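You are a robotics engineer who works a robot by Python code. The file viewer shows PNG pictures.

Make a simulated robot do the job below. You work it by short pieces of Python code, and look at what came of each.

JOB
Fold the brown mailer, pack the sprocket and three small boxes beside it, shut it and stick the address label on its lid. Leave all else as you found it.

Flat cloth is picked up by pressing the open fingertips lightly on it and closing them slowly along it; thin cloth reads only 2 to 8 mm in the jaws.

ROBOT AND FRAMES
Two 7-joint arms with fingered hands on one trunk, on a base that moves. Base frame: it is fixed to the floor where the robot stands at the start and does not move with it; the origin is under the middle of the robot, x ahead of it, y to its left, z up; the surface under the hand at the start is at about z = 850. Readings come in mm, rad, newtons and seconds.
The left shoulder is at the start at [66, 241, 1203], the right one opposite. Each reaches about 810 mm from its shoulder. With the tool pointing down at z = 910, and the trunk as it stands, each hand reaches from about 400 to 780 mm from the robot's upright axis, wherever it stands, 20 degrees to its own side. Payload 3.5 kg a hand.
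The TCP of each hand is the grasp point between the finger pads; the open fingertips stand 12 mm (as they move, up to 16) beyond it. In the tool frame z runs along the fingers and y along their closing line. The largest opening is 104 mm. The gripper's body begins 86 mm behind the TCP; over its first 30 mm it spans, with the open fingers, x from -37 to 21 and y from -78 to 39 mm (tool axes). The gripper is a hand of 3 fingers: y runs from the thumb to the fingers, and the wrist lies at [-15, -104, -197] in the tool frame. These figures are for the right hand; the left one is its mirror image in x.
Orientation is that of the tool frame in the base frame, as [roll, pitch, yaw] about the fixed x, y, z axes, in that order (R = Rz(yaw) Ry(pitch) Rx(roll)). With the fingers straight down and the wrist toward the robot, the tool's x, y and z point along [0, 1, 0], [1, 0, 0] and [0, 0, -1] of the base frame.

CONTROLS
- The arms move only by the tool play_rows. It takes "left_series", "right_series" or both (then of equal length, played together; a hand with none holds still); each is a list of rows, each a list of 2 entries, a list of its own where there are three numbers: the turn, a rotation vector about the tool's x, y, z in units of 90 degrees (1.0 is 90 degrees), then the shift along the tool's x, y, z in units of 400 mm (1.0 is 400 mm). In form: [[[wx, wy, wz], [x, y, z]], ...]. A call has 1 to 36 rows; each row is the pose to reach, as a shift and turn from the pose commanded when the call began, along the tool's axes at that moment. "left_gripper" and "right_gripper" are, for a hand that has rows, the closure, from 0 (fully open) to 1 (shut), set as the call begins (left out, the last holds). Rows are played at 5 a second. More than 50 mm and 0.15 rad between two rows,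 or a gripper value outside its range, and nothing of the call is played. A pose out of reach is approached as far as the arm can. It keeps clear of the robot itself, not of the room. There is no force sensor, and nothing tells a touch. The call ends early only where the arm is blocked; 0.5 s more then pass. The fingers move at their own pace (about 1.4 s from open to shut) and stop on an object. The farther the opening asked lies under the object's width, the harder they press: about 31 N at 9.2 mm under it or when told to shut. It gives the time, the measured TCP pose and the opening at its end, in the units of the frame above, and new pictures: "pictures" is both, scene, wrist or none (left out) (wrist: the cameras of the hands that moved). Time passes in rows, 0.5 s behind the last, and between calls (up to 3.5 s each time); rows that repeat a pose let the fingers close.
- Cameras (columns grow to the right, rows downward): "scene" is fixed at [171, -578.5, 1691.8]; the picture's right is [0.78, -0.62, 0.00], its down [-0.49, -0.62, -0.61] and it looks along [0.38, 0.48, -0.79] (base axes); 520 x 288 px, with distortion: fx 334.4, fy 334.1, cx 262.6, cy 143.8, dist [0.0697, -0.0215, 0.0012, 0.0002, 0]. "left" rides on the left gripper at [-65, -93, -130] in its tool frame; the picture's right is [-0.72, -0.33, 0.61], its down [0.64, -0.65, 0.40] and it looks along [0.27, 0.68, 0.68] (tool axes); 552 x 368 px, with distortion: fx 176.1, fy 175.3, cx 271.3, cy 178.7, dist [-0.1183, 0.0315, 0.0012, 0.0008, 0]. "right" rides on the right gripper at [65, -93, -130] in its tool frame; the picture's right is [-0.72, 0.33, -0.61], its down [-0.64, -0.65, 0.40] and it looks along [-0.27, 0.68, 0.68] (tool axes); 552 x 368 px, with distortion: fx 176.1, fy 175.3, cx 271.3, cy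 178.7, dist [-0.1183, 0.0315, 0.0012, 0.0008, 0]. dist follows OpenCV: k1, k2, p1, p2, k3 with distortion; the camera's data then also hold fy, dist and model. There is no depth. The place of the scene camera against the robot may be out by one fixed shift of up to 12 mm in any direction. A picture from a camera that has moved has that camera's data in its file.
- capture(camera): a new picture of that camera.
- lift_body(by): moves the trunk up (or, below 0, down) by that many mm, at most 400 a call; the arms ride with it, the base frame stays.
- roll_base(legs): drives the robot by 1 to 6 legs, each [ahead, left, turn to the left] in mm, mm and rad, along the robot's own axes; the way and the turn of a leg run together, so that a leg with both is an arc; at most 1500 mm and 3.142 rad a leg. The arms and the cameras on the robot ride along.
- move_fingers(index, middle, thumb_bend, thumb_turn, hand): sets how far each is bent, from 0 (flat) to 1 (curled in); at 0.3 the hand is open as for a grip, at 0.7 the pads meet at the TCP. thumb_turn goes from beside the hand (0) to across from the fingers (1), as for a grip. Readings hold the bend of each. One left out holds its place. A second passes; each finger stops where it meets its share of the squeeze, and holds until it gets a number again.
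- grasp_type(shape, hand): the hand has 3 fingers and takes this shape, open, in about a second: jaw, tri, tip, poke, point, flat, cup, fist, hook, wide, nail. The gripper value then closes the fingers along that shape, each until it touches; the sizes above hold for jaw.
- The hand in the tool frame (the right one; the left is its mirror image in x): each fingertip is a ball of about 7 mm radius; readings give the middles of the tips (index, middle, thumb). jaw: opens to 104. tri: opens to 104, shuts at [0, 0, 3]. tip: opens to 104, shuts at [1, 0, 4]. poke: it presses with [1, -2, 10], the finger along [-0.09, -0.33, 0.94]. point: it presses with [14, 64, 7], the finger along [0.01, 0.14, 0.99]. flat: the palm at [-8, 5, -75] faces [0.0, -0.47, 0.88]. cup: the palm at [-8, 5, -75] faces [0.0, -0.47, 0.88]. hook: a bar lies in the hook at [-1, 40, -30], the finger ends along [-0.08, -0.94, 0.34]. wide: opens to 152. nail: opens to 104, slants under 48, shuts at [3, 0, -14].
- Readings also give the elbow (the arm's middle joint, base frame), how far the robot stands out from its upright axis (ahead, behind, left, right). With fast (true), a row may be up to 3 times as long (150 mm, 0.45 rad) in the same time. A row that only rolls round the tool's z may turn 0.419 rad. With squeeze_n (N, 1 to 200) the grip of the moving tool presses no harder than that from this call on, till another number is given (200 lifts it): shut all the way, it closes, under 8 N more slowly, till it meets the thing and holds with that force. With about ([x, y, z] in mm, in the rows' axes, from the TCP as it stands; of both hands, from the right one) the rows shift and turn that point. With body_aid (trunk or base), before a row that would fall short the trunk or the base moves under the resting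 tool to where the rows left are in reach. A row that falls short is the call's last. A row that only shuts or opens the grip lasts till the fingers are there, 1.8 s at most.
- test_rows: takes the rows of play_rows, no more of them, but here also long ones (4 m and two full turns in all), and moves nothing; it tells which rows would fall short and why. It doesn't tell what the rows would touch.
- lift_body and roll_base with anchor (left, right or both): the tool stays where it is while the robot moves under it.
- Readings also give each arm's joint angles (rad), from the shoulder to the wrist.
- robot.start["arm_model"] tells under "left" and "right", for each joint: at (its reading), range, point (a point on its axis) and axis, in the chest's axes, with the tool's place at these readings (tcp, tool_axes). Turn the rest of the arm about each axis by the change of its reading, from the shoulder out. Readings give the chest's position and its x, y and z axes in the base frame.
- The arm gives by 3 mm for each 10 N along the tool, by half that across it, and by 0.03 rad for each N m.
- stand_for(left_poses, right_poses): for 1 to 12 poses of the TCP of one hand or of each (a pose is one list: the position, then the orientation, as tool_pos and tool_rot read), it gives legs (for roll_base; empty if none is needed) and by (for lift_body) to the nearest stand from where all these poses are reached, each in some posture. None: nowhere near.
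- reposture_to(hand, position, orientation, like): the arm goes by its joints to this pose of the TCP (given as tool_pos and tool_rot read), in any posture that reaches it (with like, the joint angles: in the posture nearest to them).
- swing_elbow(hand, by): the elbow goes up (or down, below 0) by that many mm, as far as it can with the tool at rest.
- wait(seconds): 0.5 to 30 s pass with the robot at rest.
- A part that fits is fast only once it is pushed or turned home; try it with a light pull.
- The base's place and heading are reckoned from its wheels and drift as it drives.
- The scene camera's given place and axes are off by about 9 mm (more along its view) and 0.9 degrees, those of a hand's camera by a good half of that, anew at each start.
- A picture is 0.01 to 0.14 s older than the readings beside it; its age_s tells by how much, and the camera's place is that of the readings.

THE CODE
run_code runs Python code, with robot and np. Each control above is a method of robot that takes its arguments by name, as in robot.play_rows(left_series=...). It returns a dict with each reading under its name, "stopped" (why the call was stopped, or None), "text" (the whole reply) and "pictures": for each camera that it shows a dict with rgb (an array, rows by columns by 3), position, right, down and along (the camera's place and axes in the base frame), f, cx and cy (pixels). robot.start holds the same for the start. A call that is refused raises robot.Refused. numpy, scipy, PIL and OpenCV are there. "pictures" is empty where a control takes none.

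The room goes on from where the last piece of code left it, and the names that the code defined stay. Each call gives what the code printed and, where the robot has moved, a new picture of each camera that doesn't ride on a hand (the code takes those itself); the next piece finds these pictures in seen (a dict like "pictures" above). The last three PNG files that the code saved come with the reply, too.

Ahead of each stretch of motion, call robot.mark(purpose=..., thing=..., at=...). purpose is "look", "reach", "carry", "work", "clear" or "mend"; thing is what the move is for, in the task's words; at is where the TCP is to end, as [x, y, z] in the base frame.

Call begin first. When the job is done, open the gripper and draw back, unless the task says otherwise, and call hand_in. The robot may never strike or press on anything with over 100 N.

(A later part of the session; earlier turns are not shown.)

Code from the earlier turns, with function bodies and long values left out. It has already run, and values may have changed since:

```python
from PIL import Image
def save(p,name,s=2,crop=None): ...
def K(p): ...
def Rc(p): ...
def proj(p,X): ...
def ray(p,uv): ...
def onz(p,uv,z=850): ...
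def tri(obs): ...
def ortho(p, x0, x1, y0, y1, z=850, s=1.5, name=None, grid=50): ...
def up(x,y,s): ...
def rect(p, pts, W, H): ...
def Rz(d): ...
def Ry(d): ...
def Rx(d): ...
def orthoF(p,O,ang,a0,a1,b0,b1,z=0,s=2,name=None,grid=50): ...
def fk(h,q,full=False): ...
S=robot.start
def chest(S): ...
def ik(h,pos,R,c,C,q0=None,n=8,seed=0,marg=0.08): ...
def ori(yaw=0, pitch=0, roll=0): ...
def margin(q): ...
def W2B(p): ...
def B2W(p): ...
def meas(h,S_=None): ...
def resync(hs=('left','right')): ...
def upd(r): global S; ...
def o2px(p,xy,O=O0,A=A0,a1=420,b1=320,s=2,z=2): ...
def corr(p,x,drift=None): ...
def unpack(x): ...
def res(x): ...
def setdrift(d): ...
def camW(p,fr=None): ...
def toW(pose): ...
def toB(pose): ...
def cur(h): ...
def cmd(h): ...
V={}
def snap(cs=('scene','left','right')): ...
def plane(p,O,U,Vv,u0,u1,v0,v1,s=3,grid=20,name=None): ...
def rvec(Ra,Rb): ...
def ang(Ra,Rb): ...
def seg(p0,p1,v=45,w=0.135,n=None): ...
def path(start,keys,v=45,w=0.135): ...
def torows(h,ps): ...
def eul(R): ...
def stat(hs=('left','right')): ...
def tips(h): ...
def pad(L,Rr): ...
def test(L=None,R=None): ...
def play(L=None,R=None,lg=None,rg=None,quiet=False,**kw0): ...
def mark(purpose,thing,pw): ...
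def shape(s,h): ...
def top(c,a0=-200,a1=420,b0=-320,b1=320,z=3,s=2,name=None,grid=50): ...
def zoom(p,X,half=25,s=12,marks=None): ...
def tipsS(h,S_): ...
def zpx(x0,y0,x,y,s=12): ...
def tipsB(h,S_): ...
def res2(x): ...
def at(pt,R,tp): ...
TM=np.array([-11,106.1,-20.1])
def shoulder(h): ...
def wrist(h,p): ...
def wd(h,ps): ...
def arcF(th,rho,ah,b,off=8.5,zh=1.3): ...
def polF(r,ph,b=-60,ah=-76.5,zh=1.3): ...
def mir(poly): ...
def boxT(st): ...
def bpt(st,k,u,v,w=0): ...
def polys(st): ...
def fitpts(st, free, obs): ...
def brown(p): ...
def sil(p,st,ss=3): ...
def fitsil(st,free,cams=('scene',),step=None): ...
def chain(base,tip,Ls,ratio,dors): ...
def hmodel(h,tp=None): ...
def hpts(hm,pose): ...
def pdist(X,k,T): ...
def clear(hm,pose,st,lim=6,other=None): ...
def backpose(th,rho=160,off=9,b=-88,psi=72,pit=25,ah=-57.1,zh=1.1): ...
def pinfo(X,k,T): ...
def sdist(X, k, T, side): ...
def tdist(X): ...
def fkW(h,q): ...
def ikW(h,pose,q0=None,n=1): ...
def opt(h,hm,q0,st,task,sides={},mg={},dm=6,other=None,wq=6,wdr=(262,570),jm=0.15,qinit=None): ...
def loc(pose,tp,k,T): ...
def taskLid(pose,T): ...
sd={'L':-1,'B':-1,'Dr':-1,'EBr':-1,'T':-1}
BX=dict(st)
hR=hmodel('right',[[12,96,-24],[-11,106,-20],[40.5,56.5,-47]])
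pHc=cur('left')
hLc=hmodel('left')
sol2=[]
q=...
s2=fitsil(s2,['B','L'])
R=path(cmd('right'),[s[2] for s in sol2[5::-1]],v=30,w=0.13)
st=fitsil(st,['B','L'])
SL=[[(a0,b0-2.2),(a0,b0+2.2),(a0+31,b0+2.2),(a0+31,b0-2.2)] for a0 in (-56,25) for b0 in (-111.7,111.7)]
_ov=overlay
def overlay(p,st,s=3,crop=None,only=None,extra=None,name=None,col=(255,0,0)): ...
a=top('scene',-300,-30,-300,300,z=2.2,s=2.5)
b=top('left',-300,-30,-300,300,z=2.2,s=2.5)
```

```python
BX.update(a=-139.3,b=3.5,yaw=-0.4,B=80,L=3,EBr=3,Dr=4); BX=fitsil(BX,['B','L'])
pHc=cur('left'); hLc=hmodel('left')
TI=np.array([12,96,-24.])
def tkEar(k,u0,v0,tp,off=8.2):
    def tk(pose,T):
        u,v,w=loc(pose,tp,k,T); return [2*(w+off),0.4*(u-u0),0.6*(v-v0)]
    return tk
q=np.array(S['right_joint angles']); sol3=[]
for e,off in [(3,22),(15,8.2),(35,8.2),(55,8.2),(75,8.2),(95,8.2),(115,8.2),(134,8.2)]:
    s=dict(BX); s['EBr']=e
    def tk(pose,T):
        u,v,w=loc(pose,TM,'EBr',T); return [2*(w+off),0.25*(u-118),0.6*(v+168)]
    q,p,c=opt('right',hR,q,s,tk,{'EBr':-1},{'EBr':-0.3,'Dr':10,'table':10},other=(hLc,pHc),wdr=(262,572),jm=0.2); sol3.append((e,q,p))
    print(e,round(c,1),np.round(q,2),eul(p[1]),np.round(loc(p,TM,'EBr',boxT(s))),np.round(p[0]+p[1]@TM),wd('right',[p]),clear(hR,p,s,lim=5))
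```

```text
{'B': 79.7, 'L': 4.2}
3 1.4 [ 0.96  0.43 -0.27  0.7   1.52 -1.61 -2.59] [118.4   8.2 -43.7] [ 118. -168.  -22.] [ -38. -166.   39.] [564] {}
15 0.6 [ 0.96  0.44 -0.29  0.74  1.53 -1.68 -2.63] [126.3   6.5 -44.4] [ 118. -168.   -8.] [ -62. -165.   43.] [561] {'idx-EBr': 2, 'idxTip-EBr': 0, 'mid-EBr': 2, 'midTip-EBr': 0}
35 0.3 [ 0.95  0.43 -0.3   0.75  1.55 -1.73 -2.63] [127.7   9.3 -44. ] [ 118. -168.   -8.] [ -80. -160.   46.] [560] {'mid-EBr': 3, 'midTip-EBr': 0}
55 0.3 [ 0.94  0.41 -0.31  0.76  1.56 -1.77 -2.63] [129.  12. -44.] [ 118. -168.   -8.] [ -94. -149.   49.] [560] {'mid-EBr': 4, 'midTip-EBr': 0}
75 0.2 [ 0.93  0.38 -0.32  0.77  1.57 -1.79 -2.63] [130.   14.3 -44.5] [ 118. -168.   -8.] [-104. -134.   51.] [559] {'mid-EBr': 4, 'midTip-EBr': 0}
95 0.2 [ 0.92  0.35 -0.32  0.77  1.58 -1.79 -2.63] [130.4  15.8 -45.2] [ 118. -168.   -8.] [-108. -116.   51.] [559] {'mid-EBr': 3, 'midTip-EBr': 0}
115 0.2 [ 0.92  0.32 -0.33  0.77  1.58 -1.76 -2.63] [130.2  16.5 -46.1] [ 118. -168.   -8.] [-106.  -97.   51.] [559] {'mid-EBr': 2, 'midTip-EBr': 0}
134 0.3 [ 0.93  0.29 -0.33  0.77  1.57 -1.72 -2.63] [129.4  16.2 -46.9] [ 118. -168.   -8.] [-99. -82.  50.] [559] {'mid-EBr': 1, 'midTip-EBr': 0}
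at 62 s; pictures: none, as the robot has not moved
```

```python
q=np.array(S['right_joint angles']); sol3=[]
for e,off,o in [(3,22,(118,8,-43)),(15,8.2,(124,6,-43)),(35,8.2,(122,6,-40)),(55,8.2,(116,6,-35)),(75,8.2,(110,6,-30)),(95,8.2,(104,6,-25)),(115,8.2,(98,6,-20)),(134,8.2,(92,6,-15))]:
    s=dict(BX); s['EBr']=e
    def tk(pose,T):
        u,v,w=loc(pose,TM,'EBr',T); return np.r_[2*(w+off),0.25*(u-116),0.6*(v+168),15*rvec(ori(*o),pose[1])]
    q,p,c=opt('right',hR,q,s,tk,{'EBr':-1},{'EBr':-0.3,'Dr':10,'table':10},other=(hLc,pHc),wdr=(262,572),jm=0.2); sol3.append((e,q,p))
    print(e,round(c,1),eul(p[1]),np.round(loc(p,TM,'EBr',boxT(s))),wd('right',[p]),clear(hR,p,s,lim=5))
p0=cmd('right'); mid=(sol3[0][2][0]*0.6+p0[0]*0.4+[15,-10,0],sol3[0][2][1])
R=path(p0,[mid,sol3[0][2]],v=35,w=0.13); print([clear(hR,p,BX,lim=5) for p in R])
R+=path(R[-1],[s[2] for s in sol3[1:]],v=14,w=0.1)
pb=(R[-1][0]+[-35,-75,8],ori(88,6,-10)); R2=path(R[-1],[pb],v=25)
test(R=R+R2)
```

```text
3 1.4 [118.6   7.7 -42.6] [ 117. -168.  -22.] [564] {}
15 0.9 [126.1   6.  -43.4] [ 116. -168.   -8.] [559] {'idx-EBr': 2, 'idxTip-EBr': -1, 'mid-EBr': 2, 'midTip-EBr': 0}
35 1.6 [123.8   9.3 -40.1] [ 116. -168.   -8.] [550] {'mid-EBr': 3, 'midTip-EBr': 0}
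55 2.7 [119.7  10.8 -35.1] [ 116. -168.   -8.] [528] {'mid-EBr': 4, 'midTip-EBr': 0}
75 2.9 [114.3  10.4 -30. ] [ 116. -168.   -8.] [498] {'mid-EBr': 4, 'midTip-EBr': 0}
95 2.5 [108.    9.6 -25. ] [ 116. -168.   -8.] [468] {'mid-EBr': 4, 'midTip-EBr': 0}
115 2.1 [101.3   8.9 -20.2] [ 116. -168.   -8.] [445] {'mid-EBr': 4, 'midTip-EBr': 0}
134 1.7 [ 94.6   8.4 -15.4] [ 116. -168.   -8.] [431] {'mid-EBr': 3, 'midTip-EBr': 0}
[{}, {}, {}, {}, {}]
23 rows: every row is in reach
right fingertips at the last pose, as now bent (base frame): [[253.0, -156.0, 902.0], [277.0, -158.0, 901.0], [206.0, -181.0, 913.0]]
at 62 s; pictures: scene
```

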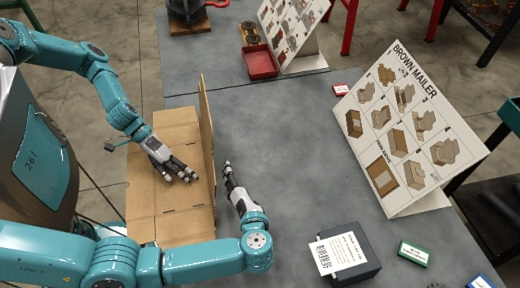

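```python
mark('work','brown mailer back right ear',R[-1][0])
play(R=R); snap(); s2=dict(BX); s2['EBr']=134; a=overlay(V['scene'],s2,4,(110,70,260,270))
mark('clear','brown mailer back right ear',R2[-1][0])
play(R=R2); snap(); BX['EBr']=90
b=overlay(V['scene'],BX,4,(110,70,260,270)); Image.fromarray(np.hstack([a,b])).save('a.png'); overlay(V['left'],BX,2,name='b.png');overlay(V['right'],BX,2,name='c.png');
```

```text
right at [ -91.  -183.6   10.1] [ 95.    8.6 -15.2] dev [ 1.  -0.  -0.3] 0.5deg open 0.0 q [ 0.53  0.54 -0.28  1.67  1.36 -1.48 -1.39]
   tips [[-120.9, -93.4, 44.3], [-100.4, -80.2, 51.0], [-148.8, -139.4, 52.7]] tool [[12.1, 97.2, -24.4], [-10.4, 108.6, -23.5], [40.6, 56.8, -47.2]]
right at [-126.8 -256.8   19.9] [ 88.4   6.  -10. ] dev [0.2 1.8 1.5] 0.4deg open 0.0 q [ 0.4   0.7  -0.14  1.77  1.44 -1.51 -1.28]
   tips [[-142.1, -162.2, 51.7], [-119.4, -152.9, 52.0], [-174.6, -203.8, 64.9]] tool [[12.1, 97.2, -24.4], [-10.0, 106.7, -19.8], [40.6, 56.8, -47.2]]
at 68 s; pictures: scene, a.png, b.png, c.png
```

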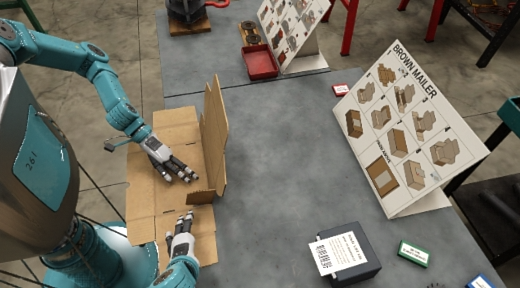

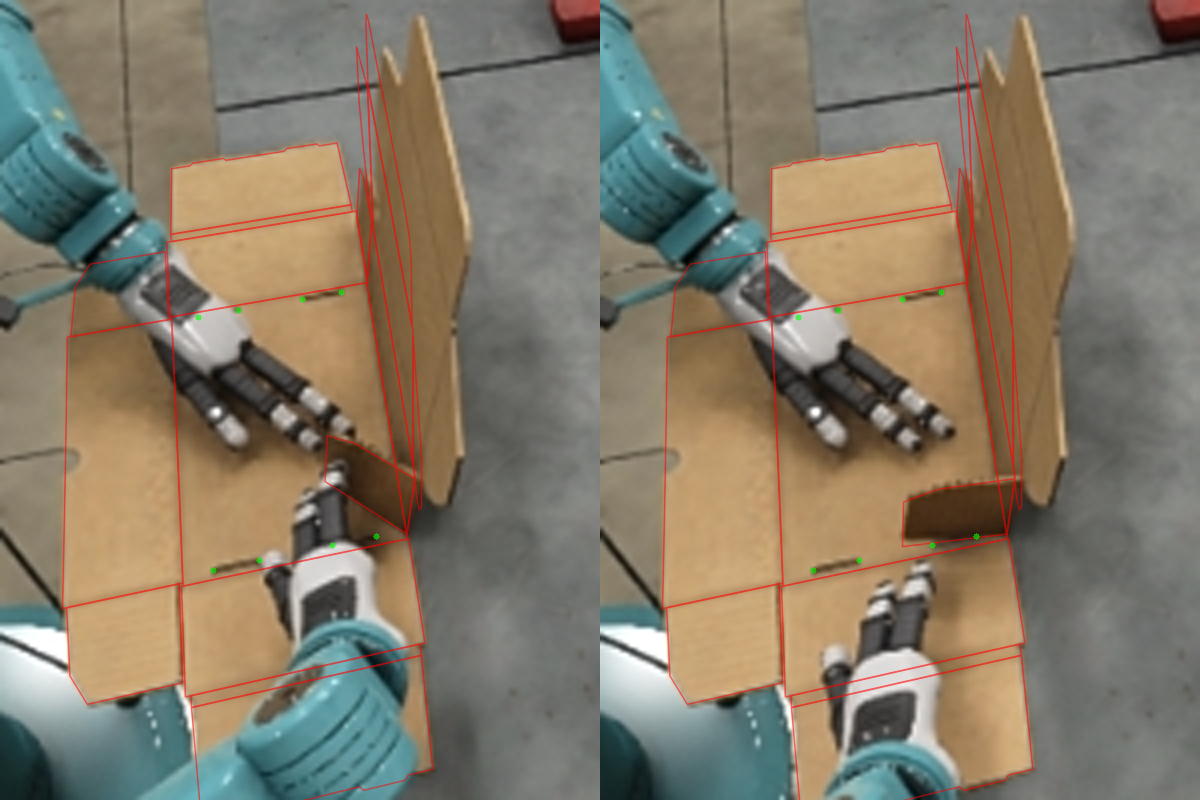

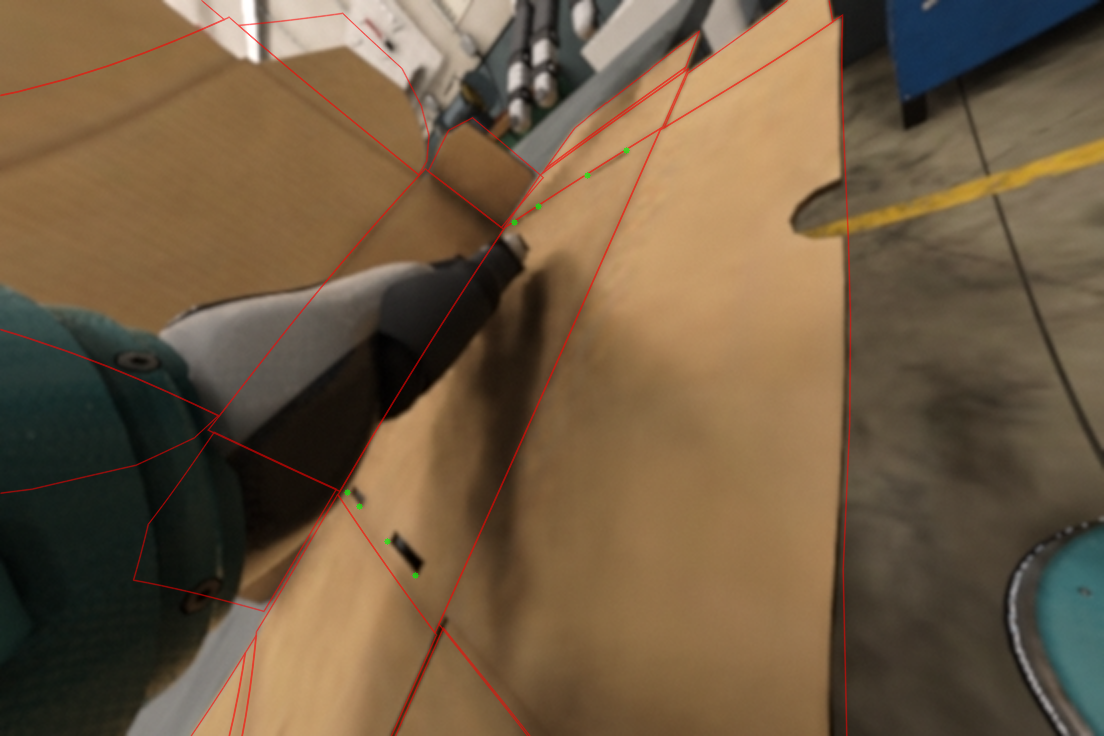

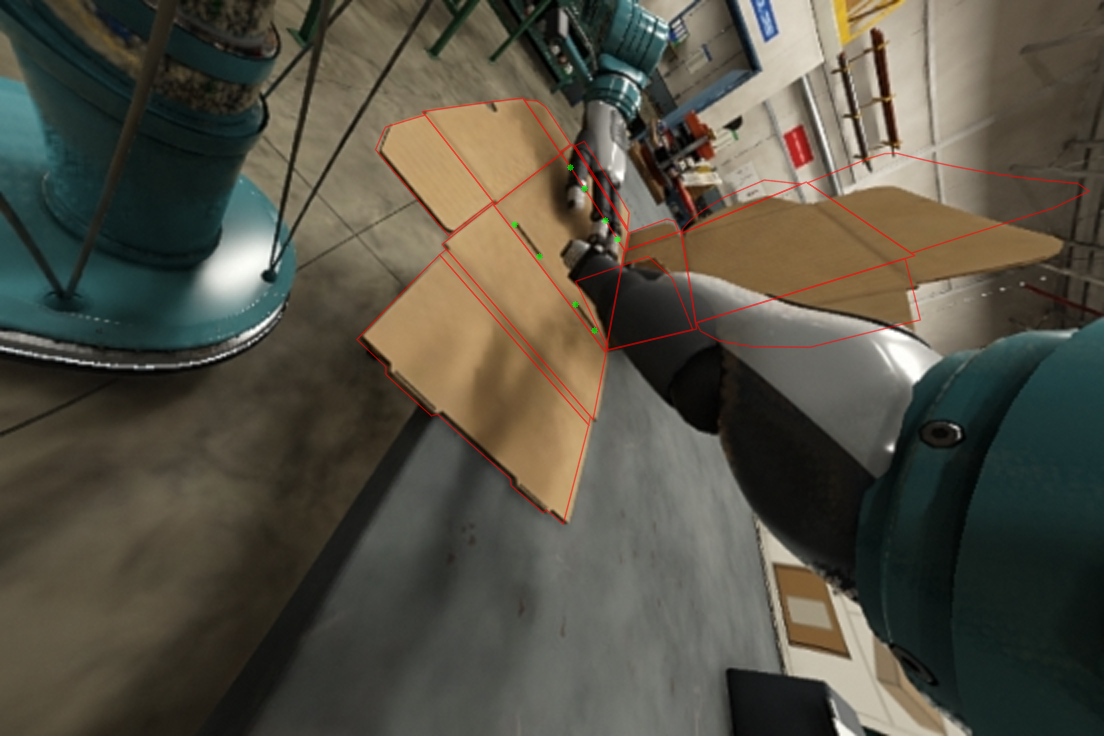

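```python
BX.update(B=75,L=0,EBr=93); BX=fitsil(BX,['B','L'])
JAWr=[[5.9,58.3,2.9],[-11.2,58.8,4.4],[0,-58.9,2.4]]; JAWl=(np.array(JAWr)*[-1,1,1]).tolist()
hLj=hmodel('left',JAWl); hRj=hmodel('right',JAWr)
RH=ori(-90,0.9,0); pHold=(bpt(BX,'base',10,42)*[1,1,0]+[0,0,9.0],RH)
q=ikW('right',at((-290,-60,-18),ori(70,18,0),TM),n=1)[1]; solF=[]
for th,rho in [(-15,95),(-15,66),(0,66),(15,66),(30,66),(45,66),(60,66),(75,65),(90,64),(105,63),(120,62),(135,62)]:
    s=dict(BX); s['F']=max(th,0); s1=dict(BX); s1['F']=th; T1=boxT(s1)
    def tk(pose,T):
        u,v,w=loc(pose,TM,'F',T1); return np.r_[2*(w+8.2),(u+76.5+rho),0.3*(v+70),6*rvec(ori(65,15,0),pose[1])]
    q,p,c=opt('right',hR,q,s,tk,{'F':-1,'EFr':-1},{'F':-0.3 if th>=0 else 5,'EFr':4,'table':10},other=(hLj,pHold),wdr=(268,572),jm=0.12); solF.append((th,q,p))
    print(th,round(c,1),np.round(q,2),eul(p[1]),np.round(loc(p,TM,'F',T1)),wd('right',[p]),clear(hR,p,s,lim=4),{k:v for k,v in clear(hLj,pHold,s,lim=6).items() if 'base' not in k and 'table' not in k})
```

```text
{'B': 74.3, 'L': 2.1}
-15 0.6 [-0.58  0.5  -0.01  2.24  1.23 -1.01 -1.19] [69.1 16.2  1.9] [-171.  -70.   -8.] [304] {} {}
-15 0.8 [-0.56  0.44 -0.    2.22  1.24 -0.95 -1.2 ] [63.8 19.6  1.2] [-143.  -70.   -8.] [311] {} {}
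0 3.2 [-0.64  0.33  0.04  2.13  1.5  -0.91 -1.39] [58.  29.8  8. ] [-143.  -70.   -9.] [331] {'mid-F': -1, 'midTip-F': 1} {}
15 1.6 [-0.61  0.4   0.06  2.22  1.43 -0.95 -1.39] [63.7 27.5 -0.6] [-142.  -70.   -8.] [311] {'mid-F': 0, 'midTip-F': 0} {}
30 1.4 [-0.59  0.42  0.07  2.27  1.4  -0.97 -1.34] [65.2 26.9 -2.9] [-142.  -70.   -8.] [296] {'mid-F': 1, 'midTip-F': 0} {}
45 1.4 [-0.56  0.44  0.08  2.31  1.38 -0.98 -1.27] [65.3 26.8 -3.6] [-142.  -70.   -8.] [286] {'mid-F': 1, 'midTip-F': 0} {}
60 1.4 [-0.52  0.45  0.09  2.34  1.35 -1.   -1.2 ] [64.9 26.8 -4. ] [-142.  -70.   -8.] [280] {'mid-F': 1, 'midTip-F': 0} {}
75 1.4 [-0.46  0.45  0.08  2.34  1.32 -1.02 -1.13] [64.4 26.4 -4.1] [-141.  -70.   -8.] [279] {'mid-F': 2, 'midTip-F': 0} {}
90 1.4 [-0.4   0.46  0.06  2.34  1.29 -1.04 -1.06] [63.9 25.8 -4. ] [-140.  -70.   -8.] [281] {'mid-F': 2, 'midTip-F': 0} {}
105 1.3 [-0.33  0.46  0.04  2.31  1.25 -1.07 -1.  ] [63.6 24.7 -3.7] [-139.  -70.   -8.] [287] {'mid-F': 2, 'midTip-F': 0} {}
120 1.1 [-0.26  0.46  0.02  2.28  1.22 -1.09 -0.96] [63.3 23.3 -3.2] [-138.  -70.   -8.] [295] {'mid-F': 2, 'midTip-F': 0} {}
135 1.0 [-0.2   0.46 -0.01  2.24  1.19 -1.12 -0.92] [63.1 21.7 -2.7] [-138.  -70.   -8.] [305] {'mid-F': 2, 'midTip-F': 0} {}
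at 68 s; pictures: none, as the robot has not moved
```

```python
RF=ori(65,22,0)
def fw(th,rho,b=-70,off=8.4):
    s=dict(BX); s['F']=th; return at(bpt(s,'F',-76.5-rho,b,-off),RF,TM)
L=path(cmd('left'),[(cmd('left')[0]+[0,0,25],cmd('left')[1],25),((-140,50,62),ori(-80,3,0))],v=35)
R=path(cmd('right'),[at((-270,-130,48),ori(70,18,0),TM),at((-312,-85,14),RF,TM),fw(-17,92)+(25,)])
print([clear(hLc,p,BX,lim=4) for p in L[1:]],[clear(hR,p,BX,lim=4) for p in R],wd('right',R),wd('left',L))
Rf=path(R[-1],[fw(-15,68)]+[fw(t,r,off=o) for t,r,o in [(0,67,11),(15,66,9.5),(30,66,8.4),(45,66,8.4),(60,66,8.4),(75,65,8.4),(90,64,8.4),(105,63,8.4),(120,62,8.4),(135,62,8.4)]],v=20)
test(L=L,R=R+Rf)
```

```text
[{}, {}, {}, {}, {}] [{}, {}, {}, {}, {}, {}, {}, {}, {}, {}] [382, 354, 328, 305, 286, 280, 282, 295, 309, 323] [320, 324, 332, 343, 357, 374]
22 rows: every row is in reach
left fingertips at the last pose, as now bent (base frame): [[305.0, -51.0, 940.0], [325.0, -66.0, 935.0], [287.0, -4.0, 960.0]]
right fingertips at the last pose, as now bent (base frame): [[234.0, -41.0, 902.0], [258.0, -51.0, 901.0], [182.0, -51.0, 908.0]]
at 68 s; pictures: scene
```

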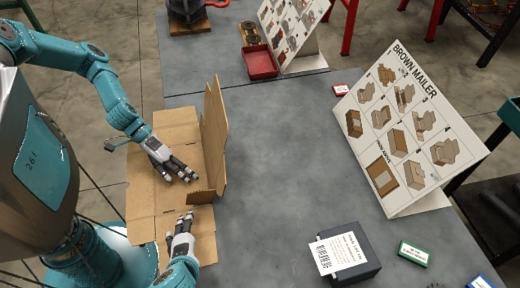

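```python
L=path(cmd('left'),[(cmd('left')[0]+[0,0,22],cmd('left')[1],25),((-131,47,42),ori(-86,1,0))],v=35)
mark('reach','brown mailer front wall',R[-1][0])
play(L=L,R=R,quiet=True)
shape('jaw','left')
L=path(cmd('left'),[(pHold[0]+[0,0,13],RH,20),(pHold[0],RH,5)])
mark('reach','brown mailer',pHold[0])
play(L=L); stat(['right']); snap()
overlay(V['scene'],BX,4,(110,70,260,270),name='a.png'); overlay(V['left'],BX,2,name='b.png');
```

```text
left jaw [[-6.0, 58.7, 3.1], [10.3, 64.2, 4.5], [-11.9, -51.1, 4.5]] [0.3, 0.27, 0.32, 0.88]
left at [-129.3   46.7   11.7] [-90.    1.5   0.3] dev [-0.3  1.3  2.7] 0.6deg open 98.1 q [ 1.2   0.6  -1.4   1.73  1.5  -0.93 -0.58]
   tips [[-135.3, -12.0, 10.1], [-119.7, -11.2, 10.2], [-129.2, 106.9, 8.2]] tool [[-6.0, 58.7, 3.1], [9.6, 57.9, 3.0], [0.0, -60.2, 2.0]]
right at [-349.  -140.6  -92.2] [65.5 22.   0.1] dev [1.1 2.4 0. ] 0.5deg open 0.0 q [-0.61  0.3   0.08  2.16  1.3  -1.05 -1.43]
   tips [[-326.3, -61.9, -33.2], [-301.9, -61.5, -33.9], [-371.4, -92.0, -27.1]] tool [[12.1, 97.2, -24.4], [-10.0, 106.7, -19.8], [40.6, 56.8, -47.2]]
at 73 s; pictures: scene, a.png, b.png
```

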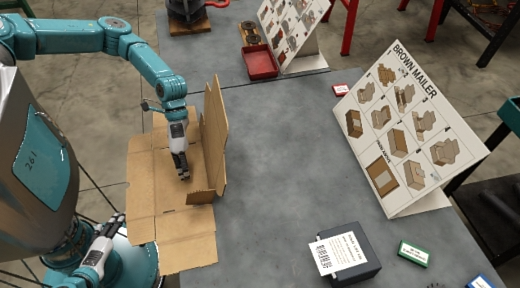

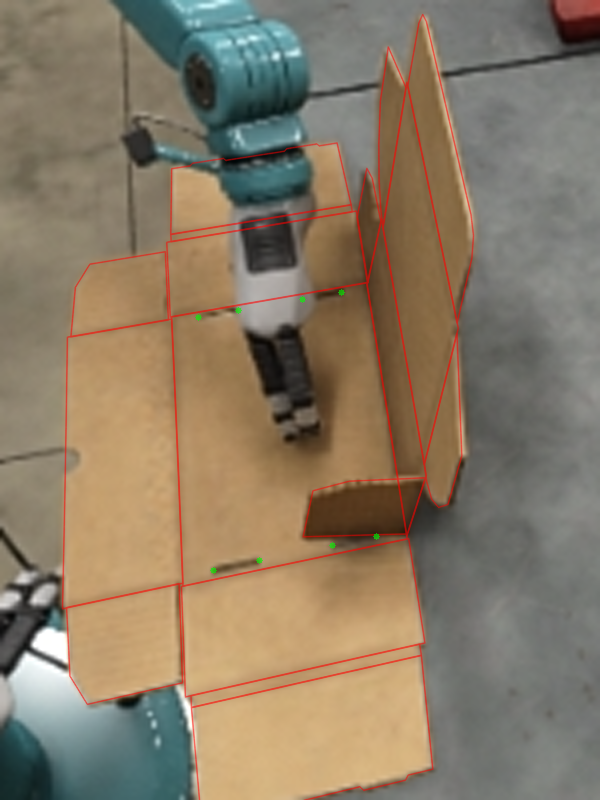

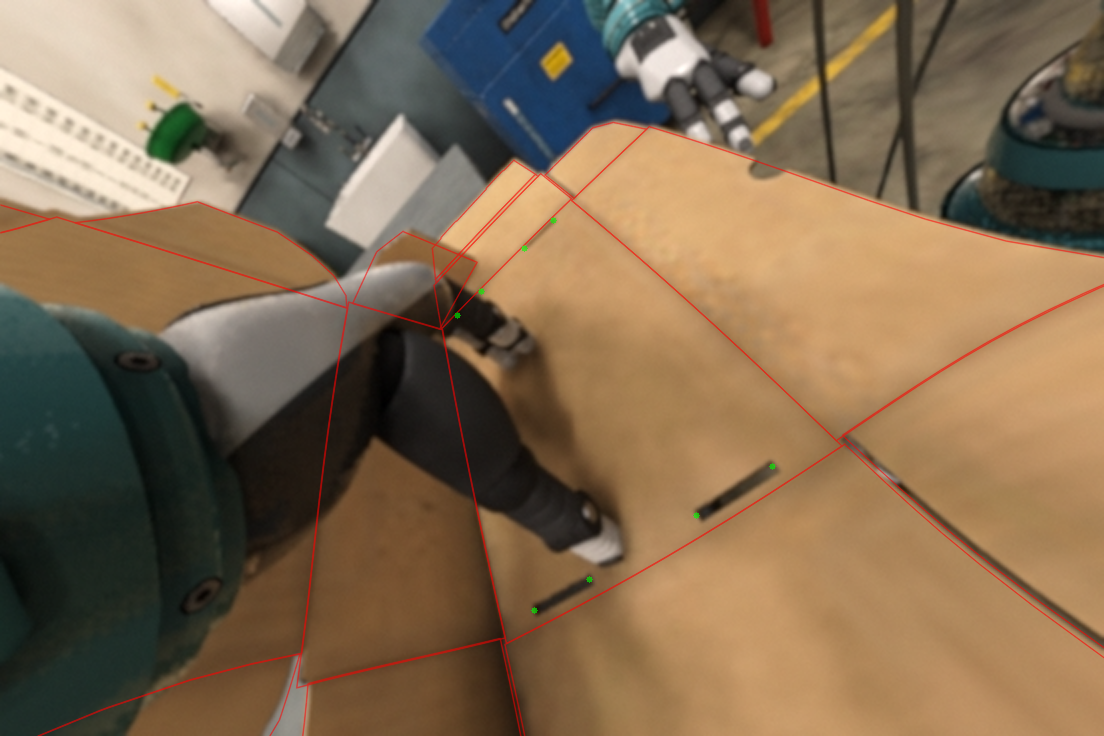

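```python
Rf=path(cmd('right'),[fw(-15,68)]+[fw(t,r,off=o) for t,r,o in [(0,67,11),(15,66,9.5),(30,66,8.4),(45,66,8.4),(60,66,8.4),(75,65,8.4),(90,64,8.4),(105,63,8.4),(120,62,8.4),(130,62,8),(138,62,7.5)]],v=20)
mark('work','brown mailer front wall',Rf[-1][0])
play(R=Rf); snap(); s2=dict(BX); s2['F']=136
a=overlay(V['scene'],s2,4,(110,70,260,270)); overlay(V['left'],s2,2,name='b.png')
R2=path(cmd('right'),[fw(112,60),fw(90,58,b=-75,off=12),fw(90,52,b=-110,off=30)],v=25)
mark('clear','brown mailer front wall',R2[-1][0])
play(R=R2); snap(); BX['F']=90
b=overlay(V['scene'],BX,4,(110,70,260,270)); Image.fromarray(np.hstack([a,b])).save('a.png'); overlay(V['left'],BX,2,name='c.png');
```

```text
right at [-225.3 -140.9   -8.7] [66.  22.4 -0.5] dev [-1.7  3.   1.5] 1.2deg open 0.0 q [-0.15  0.39  0.02  2.18  1.24 -1.24 -0.98]
   tips [[-204.0, -62.2, 50.8], [-178.3, -61.4, 58.7], [-248.8, -92.7, 56.2]] tool [[12.1, 97.2, -24.4], [-11.1, 110.5, -27.3], [40.6, 56.8, -47.2]]
right at [-296.  -182.5   -3.2] [65.4 22.  -0.1] dev [-1.1  1.   2.1] 0.4deg open 0.0 q [-0.46  0.42  0.25  2.33  1.4  -1.23 -1.11]
   tips [[-273.3, -103.8, 55.8], [-248.1, -104.3, 55.0], [-318.4, -133.7, 61.8]] tool [[12.1, 97.2, -24.4], [-11.1, 106.2, -19.9], [40.6, 56.8, -47.2]]
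at 79 s; pictures: scene, b.png, a.png, c.png
```

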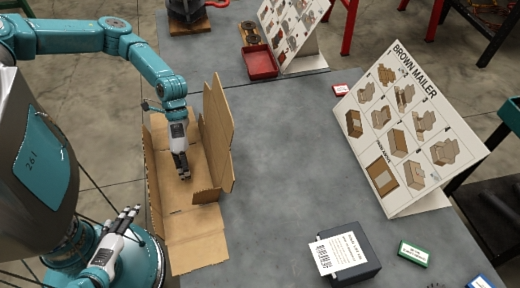

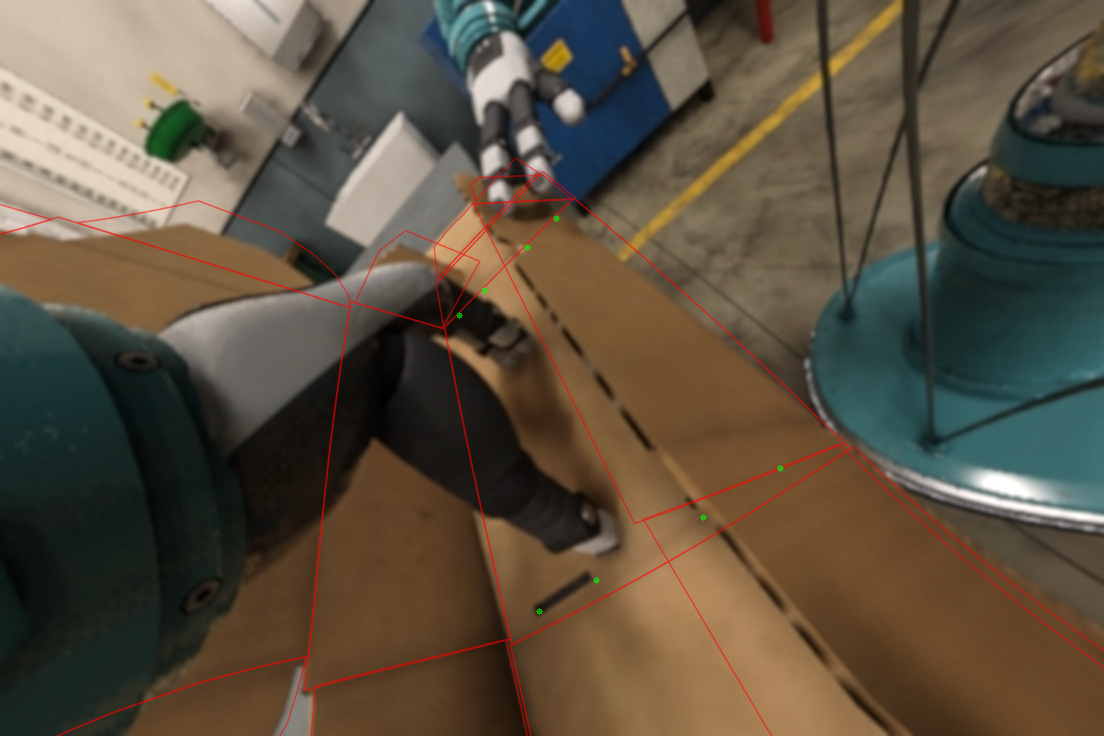

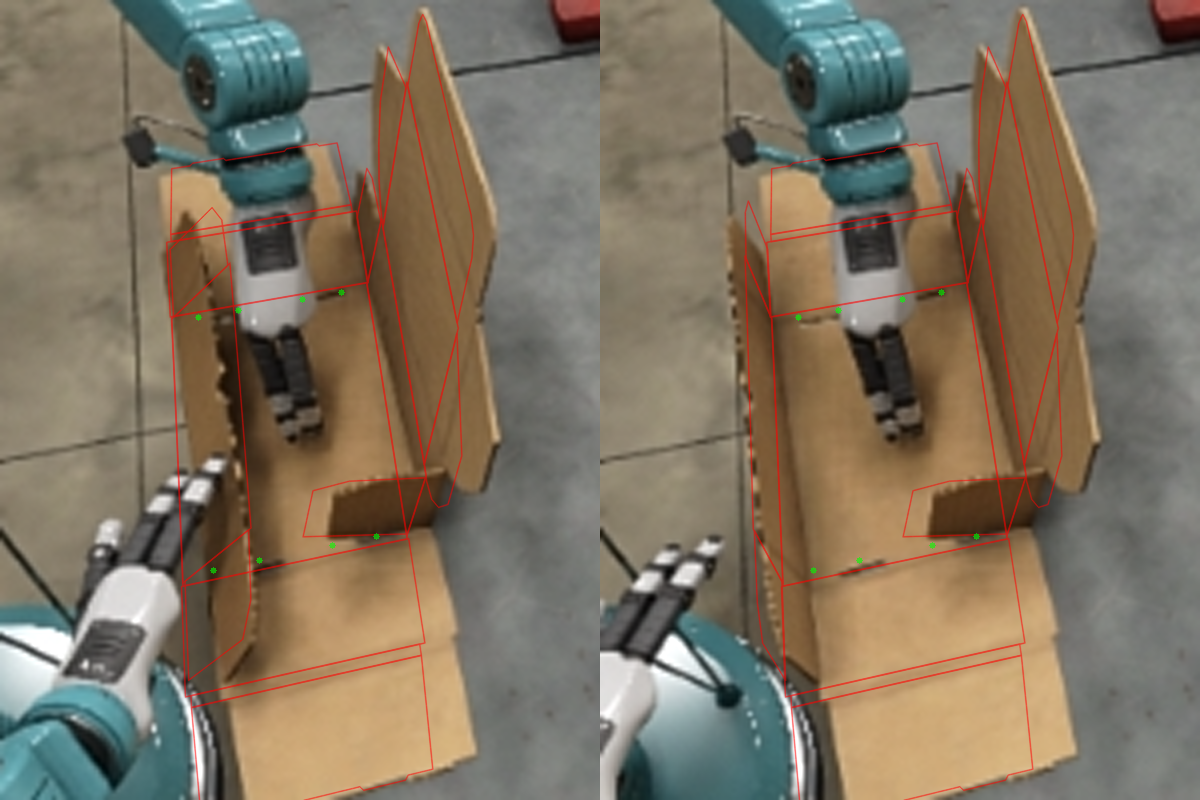

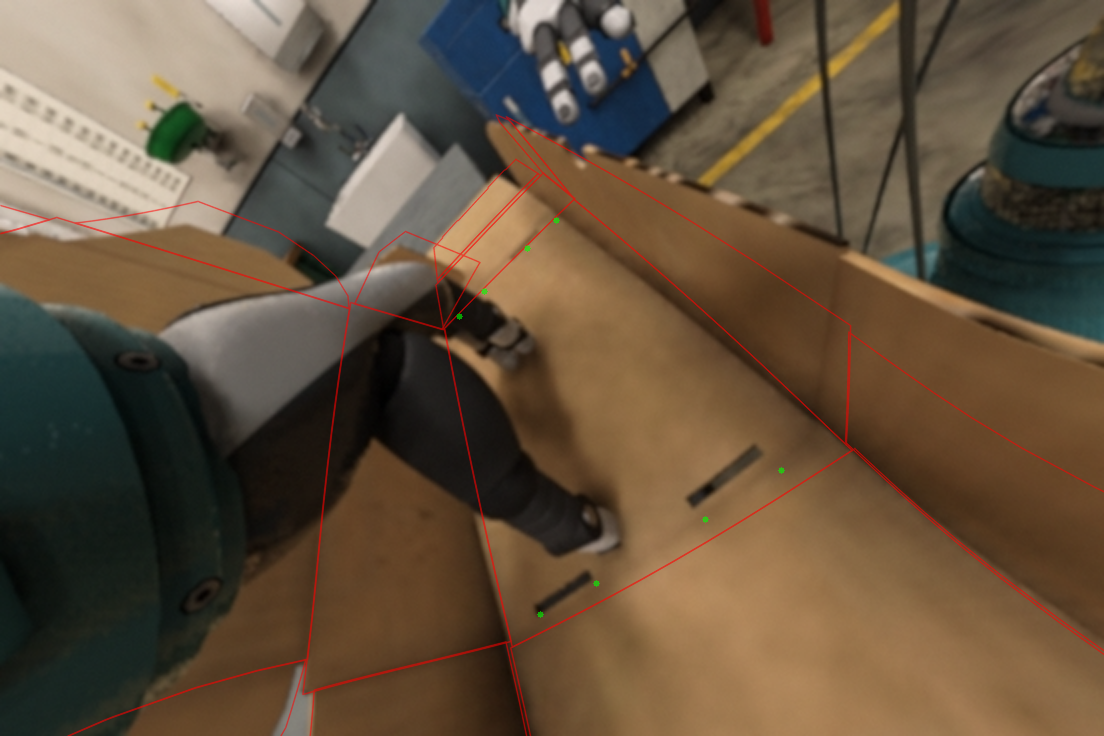

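```python
def sp(x,y,x0=110,y0=70,s=4): return ((x-(s-1)/2)/s+x0,(y-(s-1)/2)/s+y0)
def hp(x,y): return sp(x,y,0,0,2)
sc,lc=V['scene'],V['left']
BX=fitpts(BX,['a','b','yaw','F'],[(sc,'base',-56,-111.7,sp(240,576)),(sc,'base',-25,-111.7,sp(286,565)),(sc,'base',56,111.7,sp(340,294)),(sc,'Ir',70.5,-280.3,sp(476,757)),(sc,'Sr',77.5,-197,sp(456,634)),
 (lc,'base',-25,111.7,hp(690,502)),(lc,'base',-56,111.7,hp(759,449)),(lc,'base',56,111.7,hp(537,611)),(lc,'base',25,111.7,hp(589,575)),(lc,'F',-154.6,115.8,hp(847,254))])
BX=fitsil(BX,['B','L']); stat(['left'])
overlay(V['scene'],BX,4,(110,70,260,280),name='a.png'); overlay(V['left'],BX,2,name='b.png');
```

```text
{'a': -130.4, 'b': -1.7, 'yaw': 3.3, 'F': 81.1} res [-0.5  0.2 -0.6 -0.1  0.9 -0.  -0.3  0.3  0.1  0.2  0.3  1.1  0.1  1.5  0.2 -0.3  1.  -0.  -0.8 -1. ]
{'B': 75.7, 'L': 0.4}
left at [-126.9   47.    12. ] [-90.    1.6   0.6] dev [2.1 1.6 3. ] 0.9deg open 93.8 q [ 1.2   0.6  -1.4   1.74  1.49 -0.93 -0.58]
   tips [[-132.9, -11.8, 10.5], [-115.9, -11.6, 9.7], [-127.6, 102.9, 8.0]] tool [[-6.0, 58.7, 3.1], [11.0, 58.5, 4.1], [-0.7, -56.0, 2.4]]
at 79 s; pictures: a.png, b.png
```

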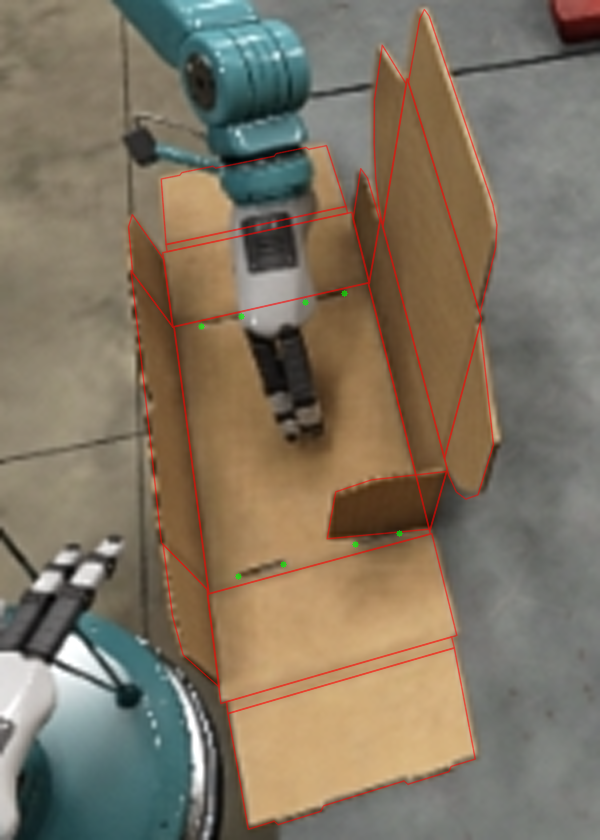

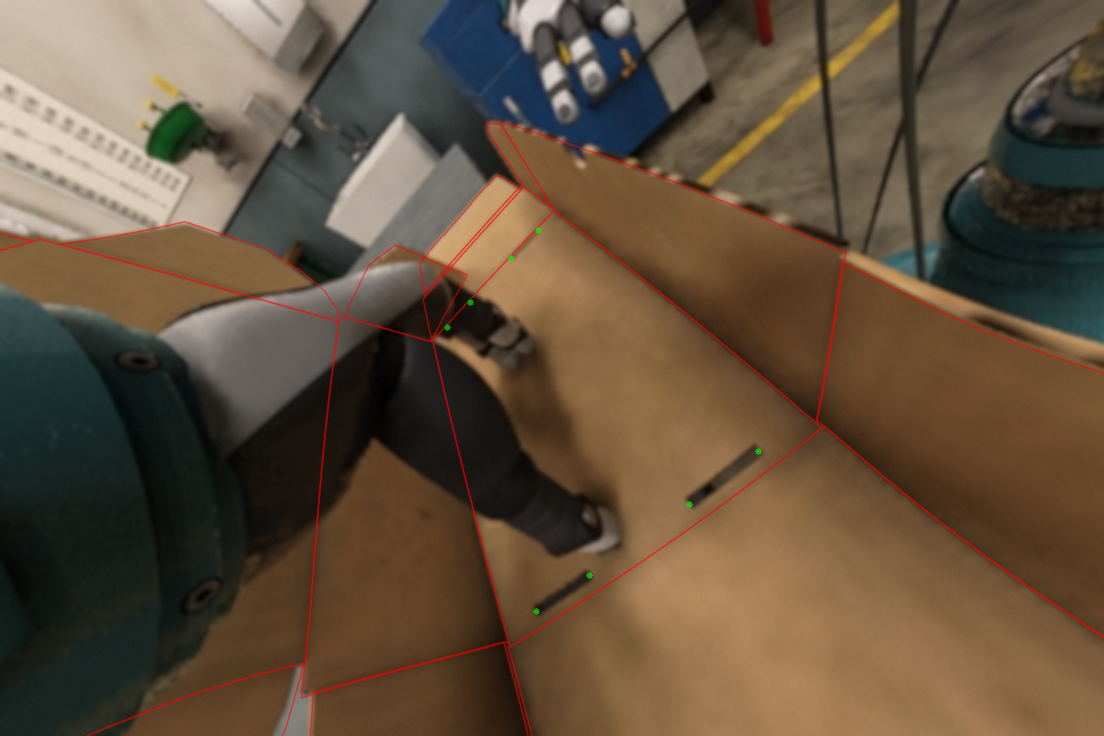

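```python
hLc=hmodel('left'); pHc=cur('left')
q=np.array(S['right_joint angles']); sol4=[]
for e,off,o in [(0,20,(65,12,0)),(10,8.2,(65,8,0)),(30,8.2,(68,4,0)),(50,8.2,(74,0,0)),(70,8.2,(82,-4,0)),(90,8.2,(92,-8,0)),(112,8.2,(104,-12,0)),(134,8.2,(116,-15,0))]:
    s=dict(BX); s['EFr']=e
    def tk(pose,T):
        u,v,w=loc(pose,TM,'EFr',T); ui,vi,wi=loc(pose,TI,'EFr',T); t=np.clip((e-70)/50,0,1)
        return np.r_[2*(max(w,wi)+off),0.3*(u+122),0.6*((1-t)*v+t*vi+168),15*rvec(ori(*o),pose[1])]
    q,p,c=opt('right',hR,q,s,tk,{'EFr':-1},{'EFr':-0.3,'table':10,'EBr':5},other=(hLc,pHc),wdr=(266,572),jm=0.12); sol4.append((e,q,p))
    T=boxT(s); print(e,round(c,1),eul(p[1]),np.round(loc(p,TM,'EFr',T)),np.round(loc(p,TI,'EFr',T)),wd('right',[p]),clear(hR,p,s,lim=7))
```

```text
0 1.5 [63.7 13.  -1.5] [-122. -168.  -20.] [-127. -166.  -45.] [300] {}
10 1.3 [64.4 10.3 -1.3] [-122. -168.   -8.] [-127. -162.  -32.] [304] {'mid-EFr': 2, 'midTip-EFr': 0}
30 1.5 [66.8  6.6 -1.6] [-122. -168.   -8.] [-128. -155.  -29.] [311] {'mid-EFr': 3, 'midTip-EFr': 0}
50 1.9 [71.7  2.7 -2.3] [-122. -168.   -8.] [-128. -150.  -25.] [323] {'mid-EFr': 3, 'midTip-EFr': 0}
70 2.2 [78.9 -1.3 -2.8] [-122. -168.   -8.] [-129. -146.  -20.] [339] {'mid-EFr': 4, 'midTip-EFr': 0}
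90 2.6 [88.1 -5.7 -3.4] [-122. -177.   -8.] [-129. -154.  -16.] [366] {'mid-EFr': 3, 'midTip-EFr': 0}
112 2.6 [100.1 -10.6  -3.5] [-122. -188.   -8.] [-130. -164.  -11.] [395] {'idx-EFr': 6, 'idxTip-EFr': 3, 'mid-EFr': 3, 'midTip-EFr': 0}
134 2.0 [112.9 -14.3  -3.1] [-122. -192.   -9.] [-130. -168.   -8.] [414] {'idx-EFr': 3, 'idxTip-EFr': 0, 'mid-EFr': 5, 'midTip-EFr': 2}
at 79 s; pictures: none, as the robot has not moved
```

```python
pHold=(pHold[0]+[0,0,-1.5],RH)
R=path(cmd('right'),[sol4[0][2]],v=30)+path(sol4[0][2],[s[2] for s in sol4[1:]],v=14,w=0.1)
mark('work','brown mailer front right ear',R[-1][0])
play(L=[pHold],R=R); snap(); s2=dict(BX); s2['EFr']=134; a=overlay(V['scene'],s2,4,(110,70,260,280))
pe=R[-1][0]+R[-1][1]@TM
R2=path(R[-1],[at(pe+[5,-40,4],ori(102,-8,0),TM)+(22,),at(pe+[-20,-85,30],ori(80,5,0),TM)+(35,)])
mark('clear','brown mailer front right ear',R2[-1][0])
play(R=R2); snap(); BX['EFr']=90
b=overlay(V['scene'],BX,4,(110,70,260,280)); Image.fromarray(np.hstack([a,b])).save('a.png'); overlay(V['left'],BX,2,name='b.png');overlay(V['right'],BX,2,name='c.png');
```

```text
left at [-126.9   46.6   11.3] [-90.    1.2   0.6] dev [2.1 1.1 3.8] 0.6deg open 93.0 q [ 1.21  0.6  -1.4   1.73  1.49 -0.93 -0.57]
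   tips [[-132.9, -12.2, 9.3], [-115.4, -13.5, 9.8], [-127.4, 102.8, 9.0]] tool [[-6.0, 58.7, 3.1], [11.5, 60.0, 2.9], [-0.5, -56.3, 1.1]]
right at [-117.7 -173.5   62.5] [113.2 -14.1  -2.9] dev [0.  2.  0.9] 0.4deg open 96.0 q [ 0.94  0.59 -0.74  1.75  1.35 -1.75 -1.12]
   tips [[-167.9, -86.6, 61.6], [-149.7, -69.9, 56.4], [-182.7, -128.9, 92.3]] tool [[11.9, 96.7, -24.0], [-11.1, 106.2, -19.9], [40.6, 56.8, -47.2]]
right at [-196.2 -253.9   57.7] [80.2  5.2  0.2] dev [1.9 3.3 1.4] 0.3deg open 96.0 q [ 0.28  1.05 -0.22  2.05  1.66 -1.3  -0.91]
   tips [[-191.3, -160.0, 91.0], [-170.7, -157.4, 81.2], [-227.2, -195.5, 110.0]] tool [[11.2, 96.0, -24.7], [-8.7, 101.2, -14.4], [40.6, 56.8, -47.2]]
at 87 s; pictures: scene, a.png, b.png, c.png
```

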